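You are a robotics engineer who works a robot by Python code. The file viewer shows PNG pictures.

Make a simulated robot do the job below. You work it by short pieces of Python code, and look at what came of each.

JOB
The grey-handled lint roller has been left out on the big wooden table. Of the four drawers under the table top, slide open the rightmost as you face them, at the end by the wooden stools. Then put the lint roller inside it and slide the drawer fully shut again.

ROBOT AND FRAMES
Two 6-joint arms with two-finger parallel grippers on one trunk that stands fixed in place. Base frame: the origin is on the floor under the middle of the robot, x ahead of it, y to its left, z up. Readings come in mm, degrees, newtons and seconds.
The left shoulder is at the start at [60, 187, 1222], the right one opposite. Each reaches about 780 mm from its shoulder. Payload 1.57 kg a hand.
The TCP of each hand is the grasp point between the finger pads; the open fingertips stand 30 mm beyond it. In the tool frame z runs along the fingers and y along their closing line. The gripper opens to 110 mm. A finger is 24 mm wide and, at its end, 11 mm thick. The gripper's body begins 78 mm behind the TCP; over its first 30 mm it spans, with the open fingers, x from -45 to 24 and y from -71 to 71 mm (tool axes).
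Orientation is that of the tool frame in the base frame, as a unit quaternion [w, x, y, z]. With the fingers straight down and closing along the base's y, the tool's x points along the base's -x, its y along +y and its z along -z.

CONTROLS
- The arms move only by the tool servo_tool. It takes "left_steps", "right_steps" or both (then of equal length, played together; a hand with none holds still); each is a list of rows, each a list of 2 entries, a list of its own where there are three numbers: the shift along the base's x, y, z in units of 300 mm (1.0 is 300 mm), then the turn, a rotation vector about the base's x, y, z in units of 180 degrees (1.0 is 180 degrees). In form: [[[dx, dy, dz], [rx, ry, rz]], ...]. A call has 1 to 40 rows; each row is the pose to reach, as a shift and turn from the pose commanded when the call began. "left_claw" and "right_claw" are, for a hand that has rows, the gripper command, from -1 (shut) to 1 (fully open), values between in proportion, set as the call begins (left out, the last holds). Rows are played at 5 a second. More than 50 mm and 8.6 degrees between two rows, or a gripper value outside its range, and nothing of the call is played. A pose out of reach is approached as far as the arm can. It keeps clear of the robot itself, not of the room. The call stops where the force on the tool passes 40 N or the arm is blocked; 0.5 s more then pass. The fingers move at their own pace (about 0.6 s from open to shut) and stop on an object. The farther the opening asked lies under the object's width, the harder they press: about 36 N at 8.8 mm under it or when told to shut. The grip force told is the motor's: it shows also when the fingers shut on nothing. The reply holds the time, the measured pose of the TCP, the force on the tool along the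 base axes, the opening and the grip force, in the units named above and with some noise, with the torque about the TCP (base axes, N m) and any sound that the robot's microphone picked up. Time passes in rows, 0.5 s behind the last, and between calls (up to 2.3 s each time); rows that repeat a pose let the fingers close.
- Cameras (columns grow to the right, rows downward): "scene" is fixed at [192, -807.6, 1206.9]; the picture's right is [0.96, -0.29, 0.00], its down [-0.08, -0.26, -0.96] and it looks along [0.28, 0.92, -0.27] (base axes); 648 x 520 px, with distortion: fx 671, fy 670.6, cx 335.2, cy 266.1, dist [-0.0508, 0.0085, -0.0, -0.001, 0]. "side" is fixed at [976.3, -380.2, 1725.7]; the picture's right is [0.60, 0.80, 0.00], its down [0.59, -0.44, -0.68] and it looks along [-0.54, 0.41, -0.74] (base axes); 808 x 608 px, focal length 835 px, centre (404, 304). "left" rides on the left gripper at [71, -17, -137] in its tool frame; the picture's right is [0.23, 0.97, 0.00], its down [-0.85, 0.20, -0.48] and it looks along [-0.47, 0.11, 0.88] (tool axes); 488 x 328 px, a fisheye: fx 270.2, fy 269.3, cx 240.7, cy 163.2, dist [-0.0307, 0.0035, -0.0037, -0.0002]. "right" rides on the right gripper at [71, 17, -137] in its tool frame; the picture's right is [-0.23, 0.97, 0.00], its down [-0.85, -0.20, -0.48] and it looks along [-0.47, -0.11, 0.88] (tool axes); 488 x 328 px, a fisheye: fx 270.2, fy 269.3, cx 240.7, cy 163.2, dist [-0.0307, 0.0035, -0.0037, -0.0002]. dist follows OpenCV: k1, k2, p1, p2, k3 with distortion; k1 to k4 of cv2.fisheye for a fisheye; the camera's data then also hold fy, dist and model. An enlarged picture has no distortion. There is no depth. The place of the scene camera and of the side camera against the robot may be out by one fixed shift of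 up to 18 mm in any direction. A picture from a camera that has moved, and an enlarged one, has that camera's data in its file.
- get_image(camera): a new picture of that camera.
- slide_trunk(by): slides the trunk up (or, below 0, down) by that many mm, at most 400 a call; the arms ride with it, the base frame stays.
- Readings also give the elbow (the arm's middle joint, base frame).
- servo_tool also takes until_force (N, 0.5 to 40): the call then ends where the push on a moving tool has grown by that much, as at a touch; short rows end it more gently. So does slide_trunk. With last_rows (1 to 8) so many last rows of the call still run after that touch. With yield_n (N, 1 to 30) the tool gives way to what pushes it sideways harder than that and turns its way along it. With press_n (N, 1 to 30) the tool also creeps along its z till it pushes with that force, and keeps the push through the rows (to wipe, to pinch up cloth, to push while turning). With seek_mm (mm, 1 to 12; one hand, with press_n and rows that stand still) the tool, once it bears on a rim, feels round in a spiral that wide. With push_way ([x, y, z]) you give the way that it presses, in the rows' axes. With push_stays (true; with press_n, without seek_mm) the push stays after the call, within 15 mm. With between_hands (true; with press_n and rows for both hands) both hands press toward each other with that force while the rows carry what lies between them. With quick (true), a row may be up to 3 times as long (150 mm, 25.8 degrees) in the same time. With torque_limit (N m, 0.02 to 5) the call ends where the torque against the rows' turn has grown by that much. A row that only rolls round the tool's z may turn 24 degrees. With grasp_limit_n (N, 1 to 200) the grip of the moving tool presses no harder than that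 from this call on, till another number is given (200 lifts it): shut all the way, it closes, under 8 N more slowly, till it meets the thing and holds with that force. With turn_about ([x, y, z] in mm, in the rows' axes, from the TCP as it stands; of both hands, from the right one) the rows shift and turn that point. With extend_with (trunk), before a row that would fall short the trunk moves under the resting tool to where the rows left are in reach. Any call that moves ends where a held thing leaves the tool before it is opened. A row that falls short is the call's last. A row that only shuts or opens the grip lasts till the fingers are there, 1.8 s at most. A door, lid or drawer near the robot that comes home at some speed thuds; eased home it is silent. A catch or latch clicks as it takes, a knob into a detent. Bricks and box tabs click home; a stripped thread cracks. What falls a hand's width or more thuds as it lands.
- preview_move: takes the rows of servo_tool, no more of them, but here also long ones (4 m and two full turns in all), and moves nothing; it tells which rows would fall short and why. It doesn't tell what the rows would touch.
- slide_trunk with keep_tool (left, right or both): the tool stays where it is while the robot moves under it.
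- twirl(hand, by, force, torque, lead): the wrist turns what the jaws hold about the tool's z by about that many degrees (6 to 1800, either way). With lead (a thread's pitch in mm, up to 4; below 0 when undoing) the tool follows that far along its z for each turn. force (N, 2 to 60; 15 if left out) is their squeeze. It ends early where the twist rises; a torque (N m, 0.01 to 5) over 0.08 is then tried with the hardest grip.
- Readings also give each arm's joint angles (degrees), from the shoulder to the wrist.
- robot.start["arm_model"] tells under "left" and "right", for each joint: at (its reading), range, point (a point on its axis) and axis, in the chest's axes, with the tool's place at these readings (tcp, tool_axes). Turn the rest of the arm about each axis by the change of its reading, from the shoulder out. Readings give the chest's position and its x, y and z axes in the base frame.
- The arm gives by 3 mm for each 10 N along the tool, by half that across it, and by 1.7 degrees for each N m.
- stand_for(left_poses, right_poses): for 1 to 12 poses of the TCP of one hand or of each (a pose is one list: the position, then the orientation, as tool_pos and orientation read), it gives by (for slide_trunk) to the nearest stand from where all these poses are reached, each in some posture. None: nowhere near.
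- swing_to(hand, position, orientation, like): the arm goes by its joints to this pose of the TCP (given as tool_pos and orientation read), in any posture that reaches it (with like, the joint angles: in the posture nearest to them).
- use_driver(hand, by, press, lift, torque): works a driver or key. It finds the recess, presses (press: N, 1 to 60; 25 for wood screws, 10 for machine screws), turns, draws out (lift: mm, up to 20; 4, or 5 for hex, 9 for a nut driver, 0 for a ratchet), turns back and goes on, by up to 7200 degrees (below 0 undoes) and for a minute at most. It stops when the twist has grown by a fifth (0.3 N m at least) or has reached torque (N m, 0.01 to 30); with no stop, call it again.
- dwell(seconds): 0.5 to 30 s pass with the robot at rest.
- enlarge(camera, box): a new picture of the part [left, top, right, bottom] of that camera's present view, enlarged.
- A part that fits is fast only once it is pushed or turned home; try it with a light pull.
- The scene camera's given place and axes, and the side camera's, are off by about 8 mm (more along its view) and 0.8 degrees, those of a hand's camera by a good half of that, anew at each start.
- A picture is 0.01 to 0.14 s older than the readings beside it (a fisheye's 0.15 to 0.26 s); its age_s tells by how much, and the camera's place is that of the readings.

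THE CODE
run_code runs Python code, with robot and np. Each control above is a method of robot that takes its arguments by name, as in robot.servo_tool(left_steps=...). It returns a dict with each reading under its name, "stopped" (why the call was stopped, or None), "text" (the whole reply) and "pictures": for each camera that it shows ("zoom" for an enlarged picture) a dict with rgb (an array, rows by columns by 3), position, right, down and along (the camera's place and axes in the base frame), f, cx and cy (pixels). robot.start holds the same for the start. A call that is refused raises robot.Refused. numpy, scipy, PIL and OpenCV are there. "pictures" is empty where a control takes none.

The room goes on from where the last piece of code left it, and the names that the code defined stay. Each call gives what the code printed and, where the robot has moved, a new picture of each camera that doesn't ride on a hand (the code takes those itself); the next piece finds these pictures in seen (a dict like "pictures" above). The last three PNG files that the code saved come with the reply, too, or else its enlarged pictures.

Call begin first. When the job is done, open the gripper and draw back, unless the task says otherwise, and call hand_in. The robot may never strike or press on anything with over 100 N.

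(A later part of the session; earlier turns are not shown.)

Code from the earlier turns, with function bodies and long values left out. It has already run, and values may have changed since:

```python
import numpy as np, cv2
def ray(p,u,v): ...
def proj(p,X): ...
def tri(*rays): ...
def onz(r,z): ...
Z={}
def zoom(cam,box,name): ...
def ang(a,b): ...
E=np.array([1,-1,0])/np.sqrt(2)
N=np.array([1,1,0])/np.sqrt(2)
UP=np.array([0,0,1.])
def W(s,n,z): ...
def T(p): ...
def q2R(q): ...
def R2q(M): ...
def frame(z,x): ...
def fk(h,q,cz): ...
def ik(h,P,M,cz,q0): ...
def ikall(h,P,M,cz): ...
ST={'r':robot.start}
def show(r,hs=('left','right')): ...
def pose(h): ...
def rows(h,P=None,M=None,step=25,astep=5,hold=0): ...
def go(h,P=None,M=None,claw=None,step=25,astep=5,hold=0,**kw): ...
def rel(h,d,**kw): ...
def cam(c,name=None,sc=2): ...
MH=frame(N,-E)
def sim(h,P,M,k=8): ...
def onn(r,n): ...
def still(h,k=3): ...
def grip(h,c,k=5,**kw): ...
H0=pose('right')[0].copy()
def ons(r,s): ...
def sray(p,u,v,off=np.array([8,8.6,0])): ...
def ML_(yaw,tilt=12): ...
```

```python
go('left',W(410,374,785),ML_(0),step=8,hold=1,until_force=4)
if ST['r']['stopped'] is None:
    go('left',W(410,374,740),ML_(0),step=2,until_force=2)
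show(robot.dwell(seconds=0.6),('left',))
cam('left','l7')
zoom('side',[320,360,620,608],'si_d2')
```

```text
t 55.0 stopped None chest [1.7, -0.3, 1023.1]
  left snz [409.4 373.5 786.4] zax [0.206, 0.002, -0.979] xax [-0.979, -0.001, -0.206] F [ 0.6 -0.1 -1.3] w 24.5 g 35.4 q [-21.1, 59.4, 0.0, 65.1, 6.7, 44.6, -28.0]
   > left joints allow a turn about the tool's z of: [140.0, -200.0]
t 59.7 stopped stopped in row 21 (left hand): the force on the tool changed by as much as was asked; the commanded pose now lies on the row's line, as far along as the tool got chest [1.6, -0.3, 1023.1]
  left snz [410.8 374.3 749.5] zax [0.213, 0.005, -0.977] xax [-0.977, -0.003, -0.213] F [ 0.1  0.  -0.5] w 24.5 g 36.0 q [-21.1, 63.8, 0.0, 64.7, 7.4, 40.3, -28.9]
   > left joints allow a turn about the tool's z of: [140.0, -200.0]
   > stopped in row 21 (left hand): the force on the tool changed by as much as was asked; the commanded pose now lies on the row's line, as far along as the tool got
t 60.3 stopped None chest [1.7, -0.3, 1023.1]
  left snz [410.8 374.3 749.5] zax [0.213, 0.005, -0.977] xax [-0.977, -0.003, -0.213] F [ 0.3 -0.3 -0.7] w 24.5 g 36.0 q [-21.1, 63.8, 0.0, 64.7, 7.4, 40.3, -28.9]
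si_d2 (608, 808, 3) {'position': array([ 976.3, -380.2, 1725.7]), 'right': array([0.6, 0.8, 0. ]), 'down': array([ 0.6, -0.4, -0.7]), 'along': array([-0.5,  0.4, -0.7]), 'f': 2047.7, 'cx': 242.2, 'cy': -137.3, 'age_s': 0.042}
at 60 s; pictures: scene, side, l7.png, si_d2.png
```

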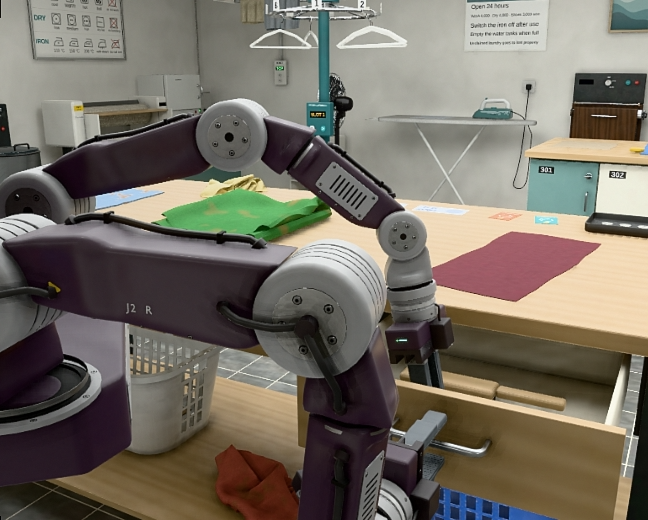

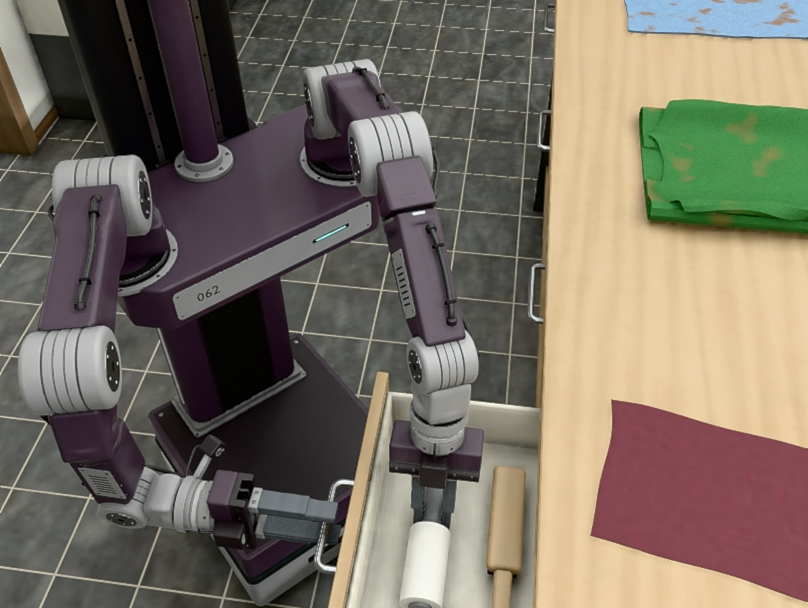

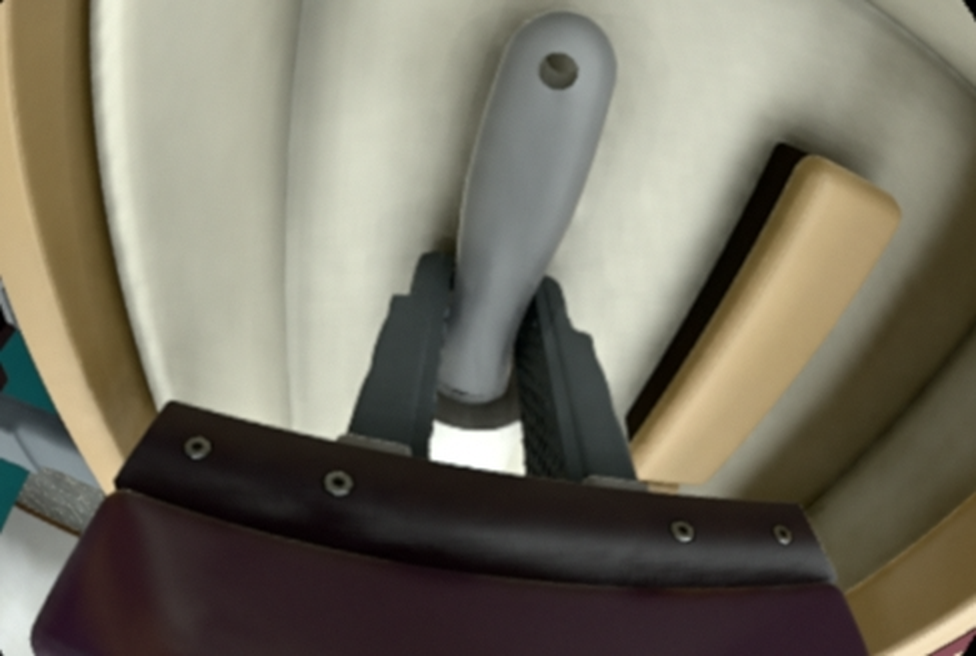

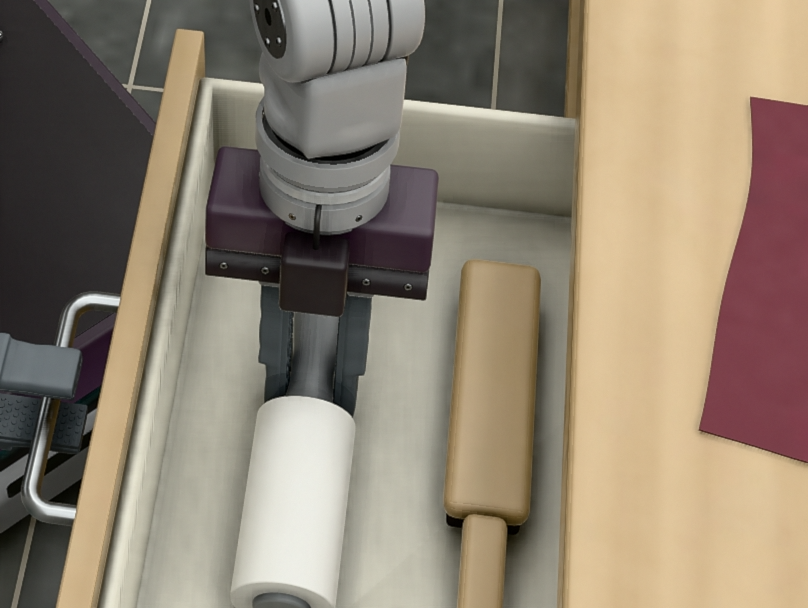

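```python
grip('left',-0.4,k=3)
grip('left',0.05,k=3)
rel('left',(-6,0,40),step=5,until_force=5)
go('left',W(395,376,900),ML_(0),step=15,hold=2)
cam('left','l8')
zoom('side',[320,360,620,608],'si_d2')
```

```text
t 61.4 stopped None chest [1.7, -0.3, 1023.1]
  left snz [410.4 373.9 749.1] zax [0.209, -0.002, -0.978] xax [-0.978, 0.0, -0.209] F [0.8 0.1 0.2] w 33.3 g 0.0 q [-21.1, 64.1, 0.0, 64.1, 7.4, 41.0, -29.1]
   > left joints allow a turn about the tool's z of: [140.0, -200.0]
t 62.3 stopped None chest [1.6, -0.3, 1023.1]
  left snz [410.8 374.1 749.3] zax [0.207, -0.0, -0.978] xax [-0.978, 0.001, -0.207] F [0.5 0.5 0. ] w 57.2 g 0.0 q [-21.1, 64.2, 0.0, 63.8, 7.3, 41.3, -29.0]
   > left joints allow a turn about the tool's z of: [140.0, -200.0]
t 64.6 stopped None chest [1.6, -0.3, 1023.1]
  left snz [403.6 375.  788.4] zax [0.207, -0.0, -0.978] xax [-0.978, 0.001, -0.207] F [ 0.3  0.3 -0.1] w 57.2 g 0.0 q [-20.8, 58.0, 0.0, 67.1, 6.9, 44.1, -28.8]
   > left joints allow a turn about the tool's z of: [140.0, -200.0]
t 67.1 stopped None chest [1.5, -0.2, 1023.1]
  left snz [395.4 374.6 900.9] zax [0.207, -0.0, -0.978] xax [-0.978, 0.001, -0.207] F [0.  1.1 0.1] w 57.2 g 0.0 q [-20.3, 46.2, 0.0, 64.1, 5.8, 58.9, -27.3]
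   > left joints allow a turn about the tool's z of: [140.0, -200.0]
si_d2 (608, 808, 3) {'position': array([ 976.3, -380.2, 1725.7]), 'right': array([0.6, 0.8, 0. ]), 'down': array([ 0.6, -0.4, -0.7]), 'along': array([-0.5,  0.4, -0.7]), 'f': 2047.7, 'cx': 242.2, 'cy': -137.3, 'age_s': 0.035}
at 67 s; pictures: scene, side, l8.png, si_d2.png
```

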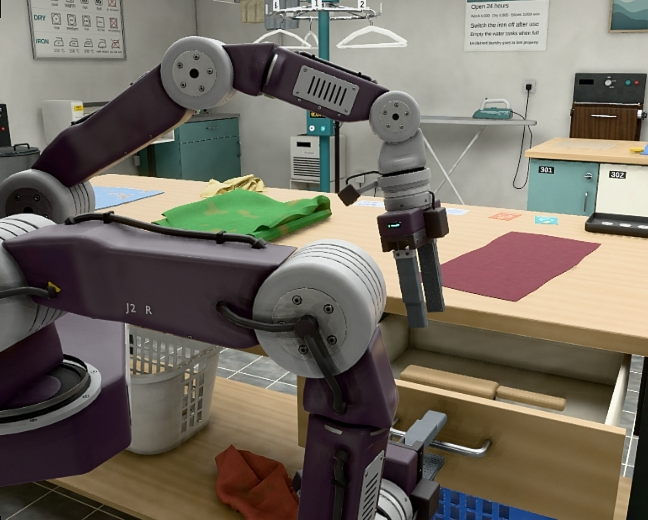

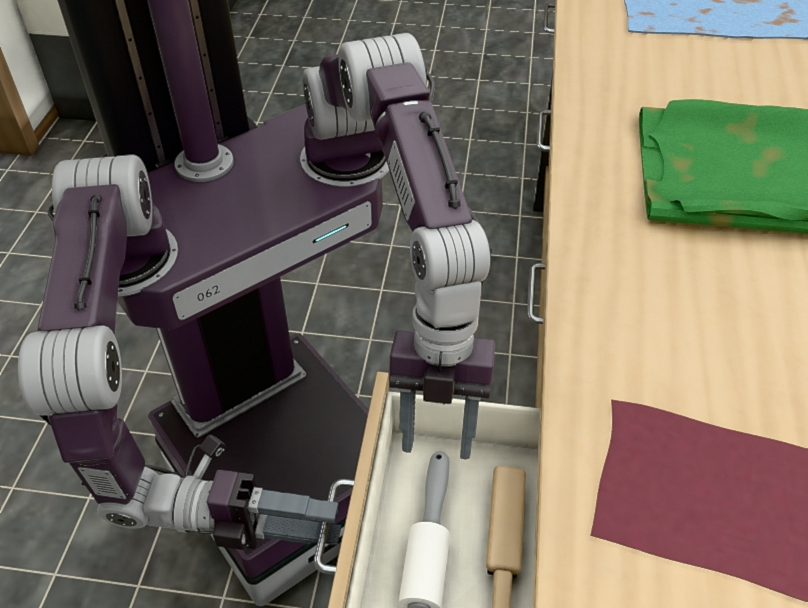

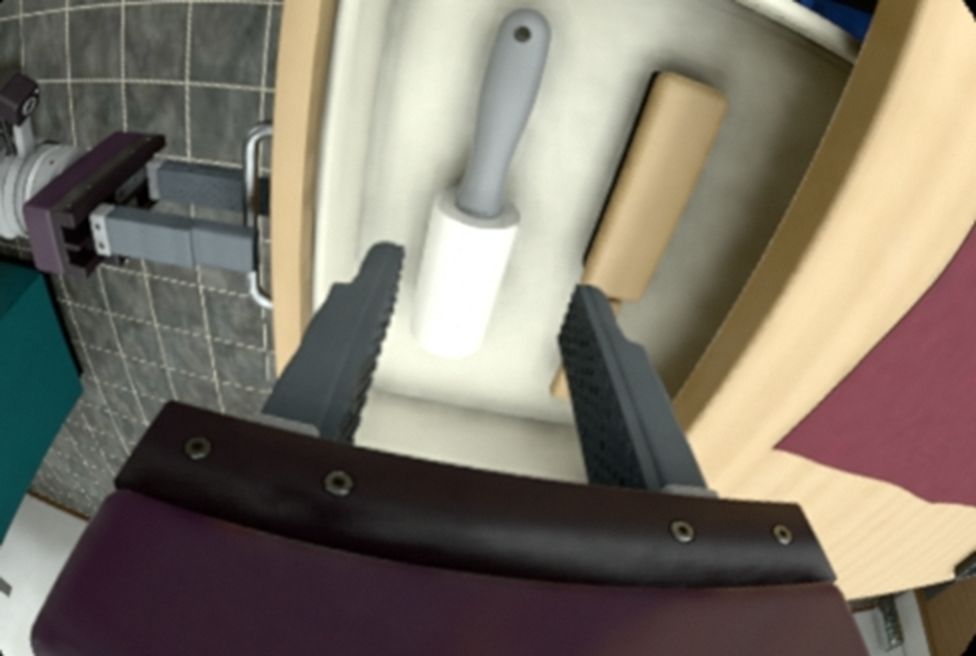

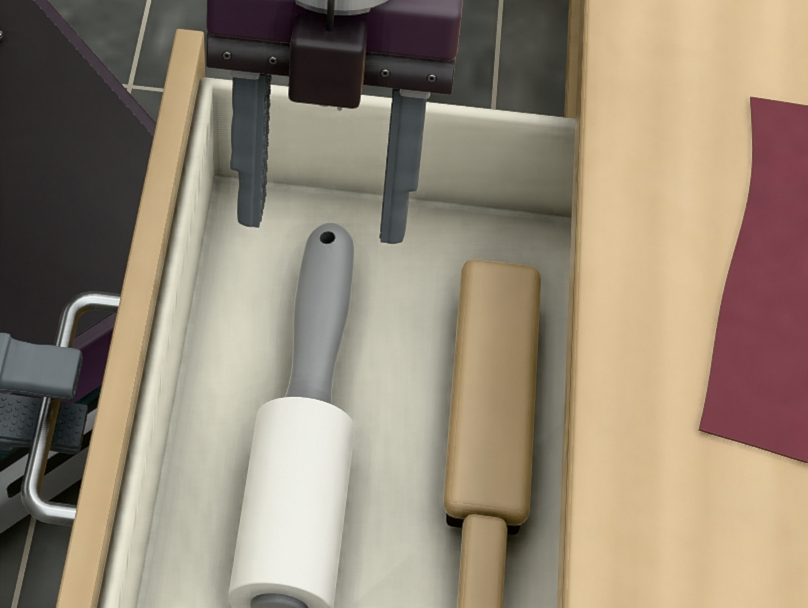

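```python
go('left',W(380,380,990),ML_(0),step=20)
go('left',W(170,470,1040),ML_(0,0),claw=1,step=20,hold=1)
grip('right',-1,k=5)
rel('right',(0,130,0),step=4,yield_n=8,until_force=12)
print(T(pose('right')[0]-H0))
```

```text
t 68.6 stopped None chest [1.5, -0.1, 1023.1]
  left snz [380.7 379.7 988.5] zax [0.207, -0.0, -0.978] xax [-0.978, 0.001, -0.207] F [ 0.4  0.4 -0.1] w 57.2 g 0.1 q [-19.0, 40.9, 0.0, 54.1, 5.4, 74.3, -27.1]
   > left joints allow a turn about the tool's z of: [140.0, -200.0]
t 71.5 stopped None chest [1.3, 0.3, 1023.1]
  left snz [ 167.9  472.7 1040.9] zax [0.002, 0.001, -1.0] xax [-1.0, -0.001, -0.002] F [-0.5 -0.2 -0.4] w 109.9 g 0.0 q [4.1, 22.2, 0.0, 73.0, 0.1, 84.7, -49.1]
   > left joints allow a turn about the tool's z of: [120.0, -220.0]
t 73.1 stopped None chest [1.6, -0.3, 1022.1]
  right snz [459.2 230.2 765.9] zax [0.003, 1.0, -0.011] xax [-1.0, 0.003, 0.003] F [-0.1  0.2 -0.8] w 9.4 g 36.1 q [29.8, 83.1, 0.0, 103.4, 105.4, 91.1, -96.2]
   > right joints allow a turn about the tool's z of: [260.0, -70.0]
t 80.1 stopped None chest [1.1, -0.3, 1022.1]
  right snz [458.3 359.1 766.7] zax [0.003, 1.0, -0.011] xax [-1.0, 0.003, 0.003] F [-0.3 -5.4  0.1] w 9.4 g 36.3 q [9.0, 84.7, 0.0, 88.8, 126.0, 85.5, -84.7]
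   > right joints allow a turn about the tool's z of: [250.0, -80.0]
[  -1.9 -112.4    0.7]
at 80 s; pictures: scene, side
```

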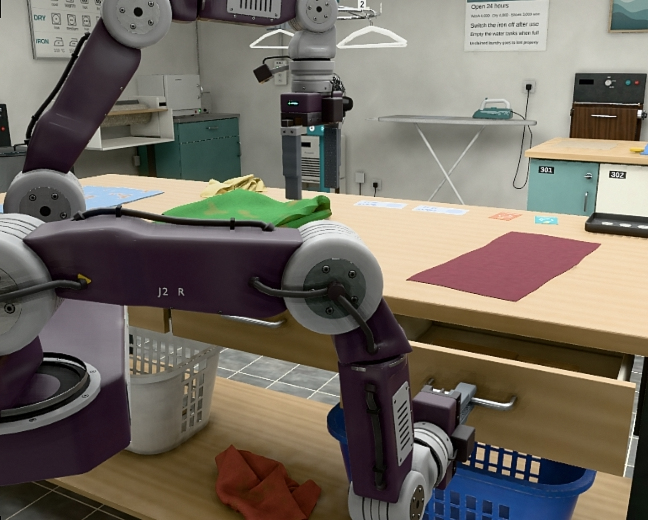

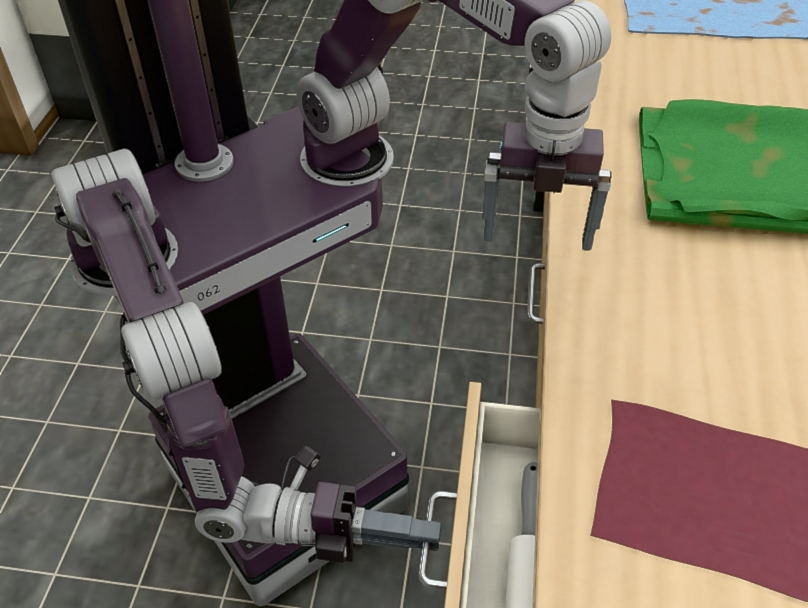

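```python
rel('right',(0,97,0),step=4,yield_n=8,until_force=12)
print(T(pose('right')[0]-H0))
if ST['r']['stopped'] is None:
    rel('right',(0,24,0),step=1.5,until_force=8)
    print(T(pose('right')[0]-H0))
show(robot.dwell(seconds=0.5),('right',))
zoom('side',[430,460,600,608],'si_g2')
```

```text
t 85.5 stopped None chest [1.1, -0.0, 1022.1]
  right snz [459.2 456.8 766.4] zax [0.001, 1.0, -0.011] xax [-1.0, 0.001, 0.001] F [ 0.3 -4.4  0.1] w 9.4 g 36.2 q [-1.9, 90.1, 0.0, 67.1, 134.5, 72.9, -73.9]
   > right joints allow a turn about the tool's z of: [240.0, -90.0]
[ -1.1 -14.6   0.4]
t 89.0 stopped stopped in row 15 (right hand): the force on the tool changed by as much as was asked; the commanded pose now lies on the row's line, as far along as the tool got chest [1.3, 0.2, 1022.1]
  right snz [458.7 472.1 766.2] zax [0.001, 1.0, -0.011] xax [-1.0, 0.001, 0.001] F [-1.7 -4.8  1.2] w 9.4 g 35.2 q [-3.3, 91.7, 0.0, 62.2, 135.1, 70.1, -71.9]
   > right joints allow a turn about the tool's z of: [240.0, -100.0]
   > heard: click
   > stopped in row 15 (right hand): the force on the tool changed by as much as was asked; the commanded pose now lies on the row's line, as far along as the tool got
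[-1.6  0.7  0.2]
t 89.5 stopped None chest [1.3, 0.1, 1022.1]
  right snz [458.7 472.1 766.2] zax [0.001, 1.0, -0.011] xax [-1.0, 0.001, 0.001] F [-1.2 -3.6  1.6] w 9.4 g 35.8 q [-3.3, 91.7, 0.0, 62.2, 135.1, 70.1, -71.9]
si_g2 (608, 808, 3) {'position': array([ 976.3, -380.2, 1725.7]), 'right': array([0.6, 0.8, 0. ]), 'down': array([ 0.6, -0.4, -0.7]), 'along': array([-0.5,  0.4, -0.7]), 'f': 3431.2, 'cx': -52.0, 'cy': -640.9, 'age_s': 0.036}
at 89 s; pictures: scene, side, si_g2.png
```

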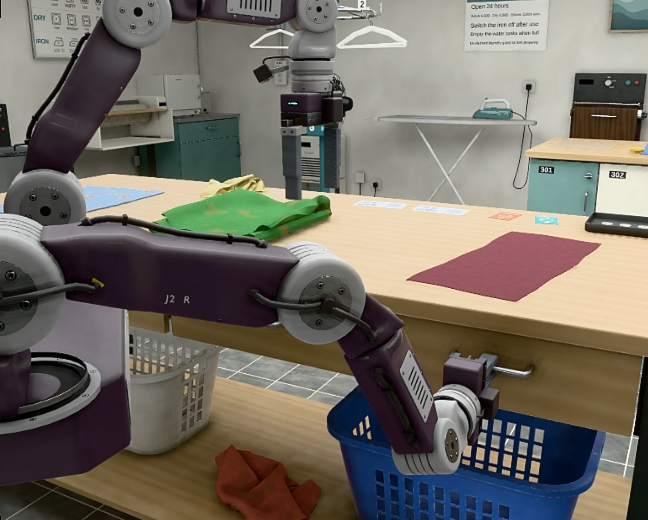

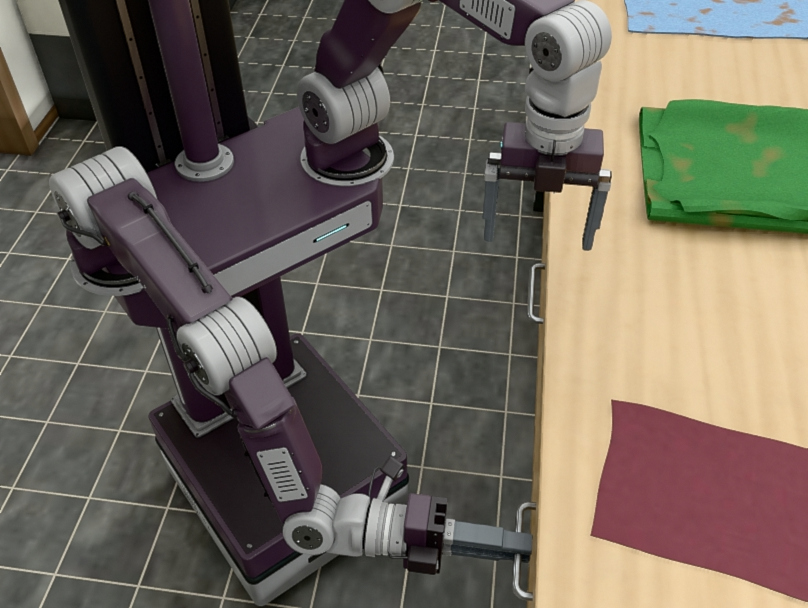

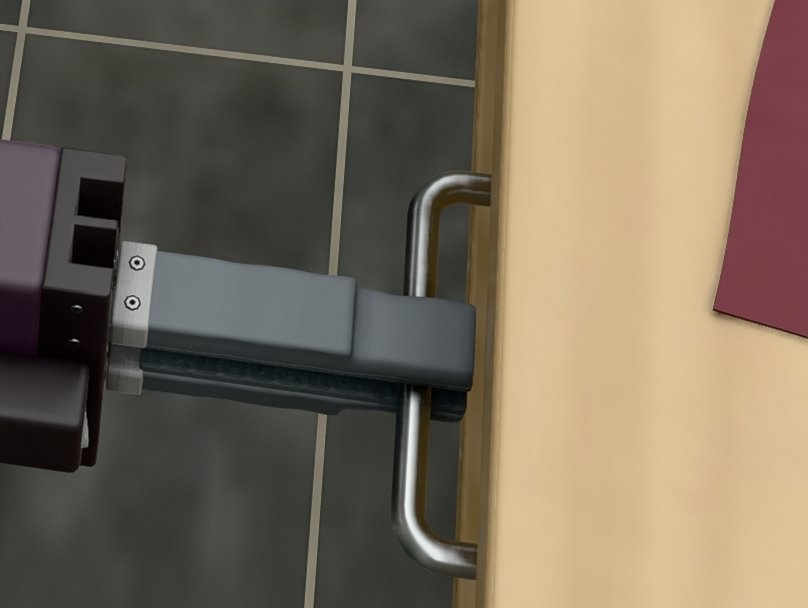

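```python
grip('right',-0.15,k=4)
rel('right',(0,-60,0),step=8)
go('right',W(470,290,800),MH,claw=1,step=20,hold=2)
show(robot.dwell(seconds=2))
a=zoom('side',[460,470,620,608],'si_h2');b=zoom('scene',[420,300,600,440],'sc_h2')
for n,(p,q) in dict(side=(Z['si_h'],a)).items():
    g0=cv2.cvtColor(p['rgb'],cv2.COLOR_RGB2GRAY);g1=cv2.cvtColor(q['rgb'],cv2.COLOR_RGB2GRAY)
    res=cv2.matchTemplate(g1,g0[130:230,290:365],cv2.TM_CCOEFF_NORMED);print('handle shift px',np.array(cv2.minMaxLoc(res)[3])-[290,130],res.max())
```

```text
t 90.6 stopped None chest [2.6, 0.3, 1022.8]
  right snz [459.4 473.4 766.1] zax [0.001, 1.0, -0.013] xax [-1.0, 0.001, 0.001] F [ 0.2 -0.4  0.1] w 46.6 g 0.1 q [-3.4, 91.6, 0.0, 62.1, 135.2, 70.0, -71.8]
   > right joints allow a turn about the tool's z of: [240.0, -100.0]
t 92.6 stopped None chest [2.4, 0.1, 1022.8]
  right snz [458.6 413.4 765.2] zax [0.001, 1.0, -0.013] xax [-1.0, 0.001, 0.001] F [-1.5  0.1 -0.7] w 46.6 g 0.0 q [2.5, 86.7, 0.0, 78.6, 131.6, 79.4, -79.1]
   > right joints allow a turn about the tool's z of: [250.0, -90.0]
t 94.6 stopped None chest [2.3, -0.1, 1022.8]
  right snz [468.9 288.9 799.6] zax [-0.0, 1.0, -0.006] xax [-1.0, -0.0, 0.002] F [ 0.2  0.2 -0.2] w 109.9 g 0.0 q [20.2, 77.2, 0.0, 102.0, 114.8, 89.4, -89.2]
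   > right joints allow a turn about the tool's z of: [260.0, -80.0]
t 96.6 stopped None chest [2.3, -0.2, 1022.8]
  left snz [ 170.3  472.1 1041.3] zax [0.003, -0.001, -1.0] xax [-1.0, -0.001, -0.003] F [-0.3 -0.   0.1] w 109.9 g 0.1 q [4.1, 22.2, 0.0, 73.0, 0.1, 84.7, -49.1]
  right snz [468.8 288.8 799.6] zax [0.0, 1.0, -0.004] xax [-1.0, 0.0, 0.003] F [-0.5  0.5 -0.5] w 109.9 g 0.0 q [20.2, 77.2, 0.0, 101.9, 114.8, 89.5, -89.2]
si_h2 (608, 808, 3) {'position': array([ 976.3, -380.2, 1725.7]), 'right': array([0.6, 0.8, 0. ]), 'down': array([ 0.6, -0.4, -0.7]), 'along': array([-0.5,  0.4, -0.7]), 'f': 3679.9, 'cx': -195.2, 'cy': -731.4, 'age_s': 0.046}
sc_h2 (520, 648, 3) {'position': array([ 192. , -807.6, 1206.9]), 'right': array([ 1. , -0.3,  0. ]), 'down': array([-0.1, -0.3, -1. ]), 'along': array([ 0.3,  0.9, -0.3]), 'f': 2373.5, 'cx': -300.5, 'cy': -111.7, 'age_s': 0.021}
handle shift px [0 0] 0.99426717
at 97 s; pictures: scene, side, si_h2.png, sc_h2.png
```

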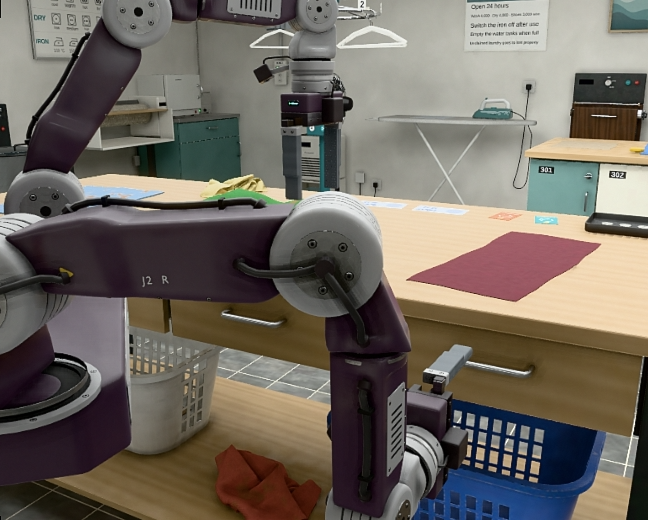

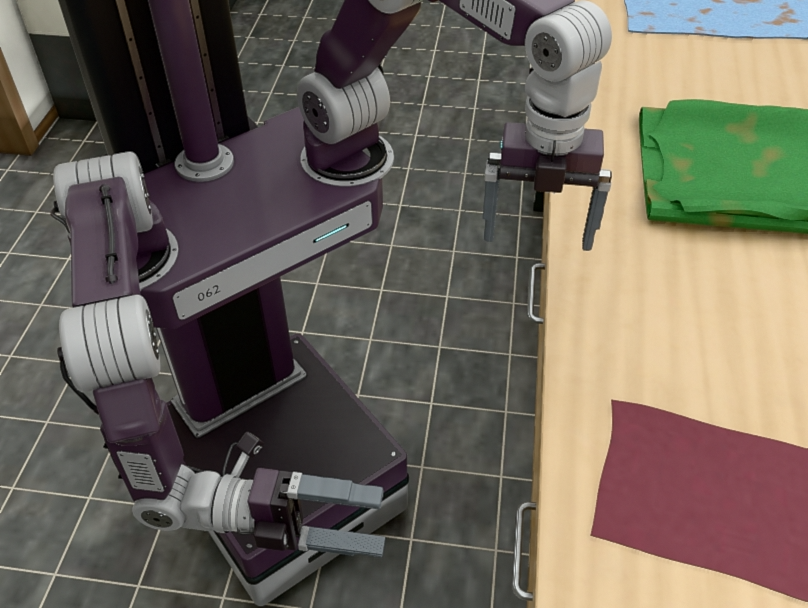

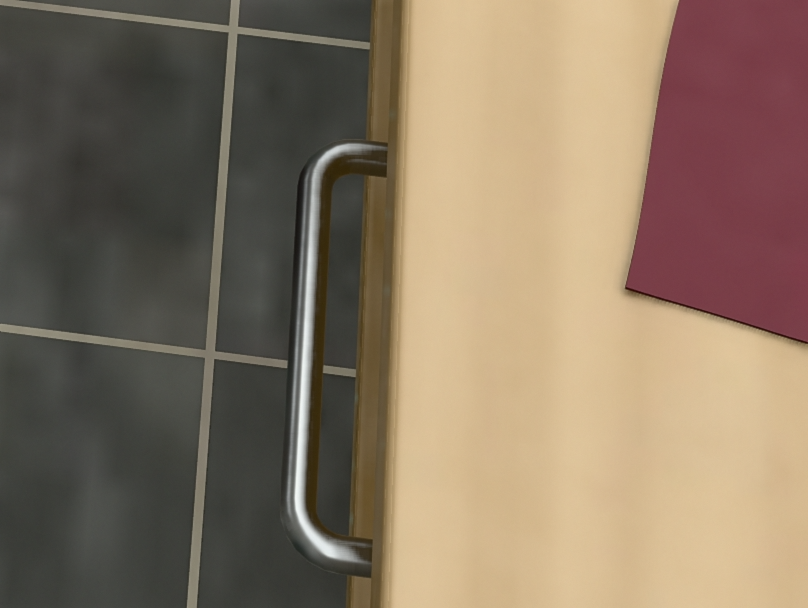

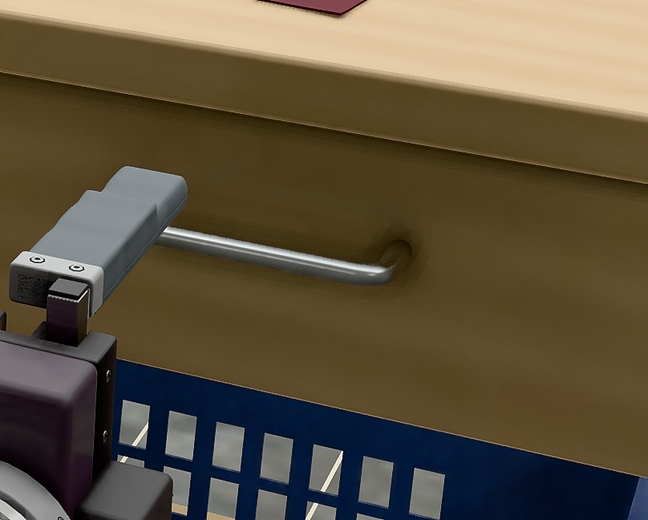

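Request:
hand_in()

```text
Handed in.
```

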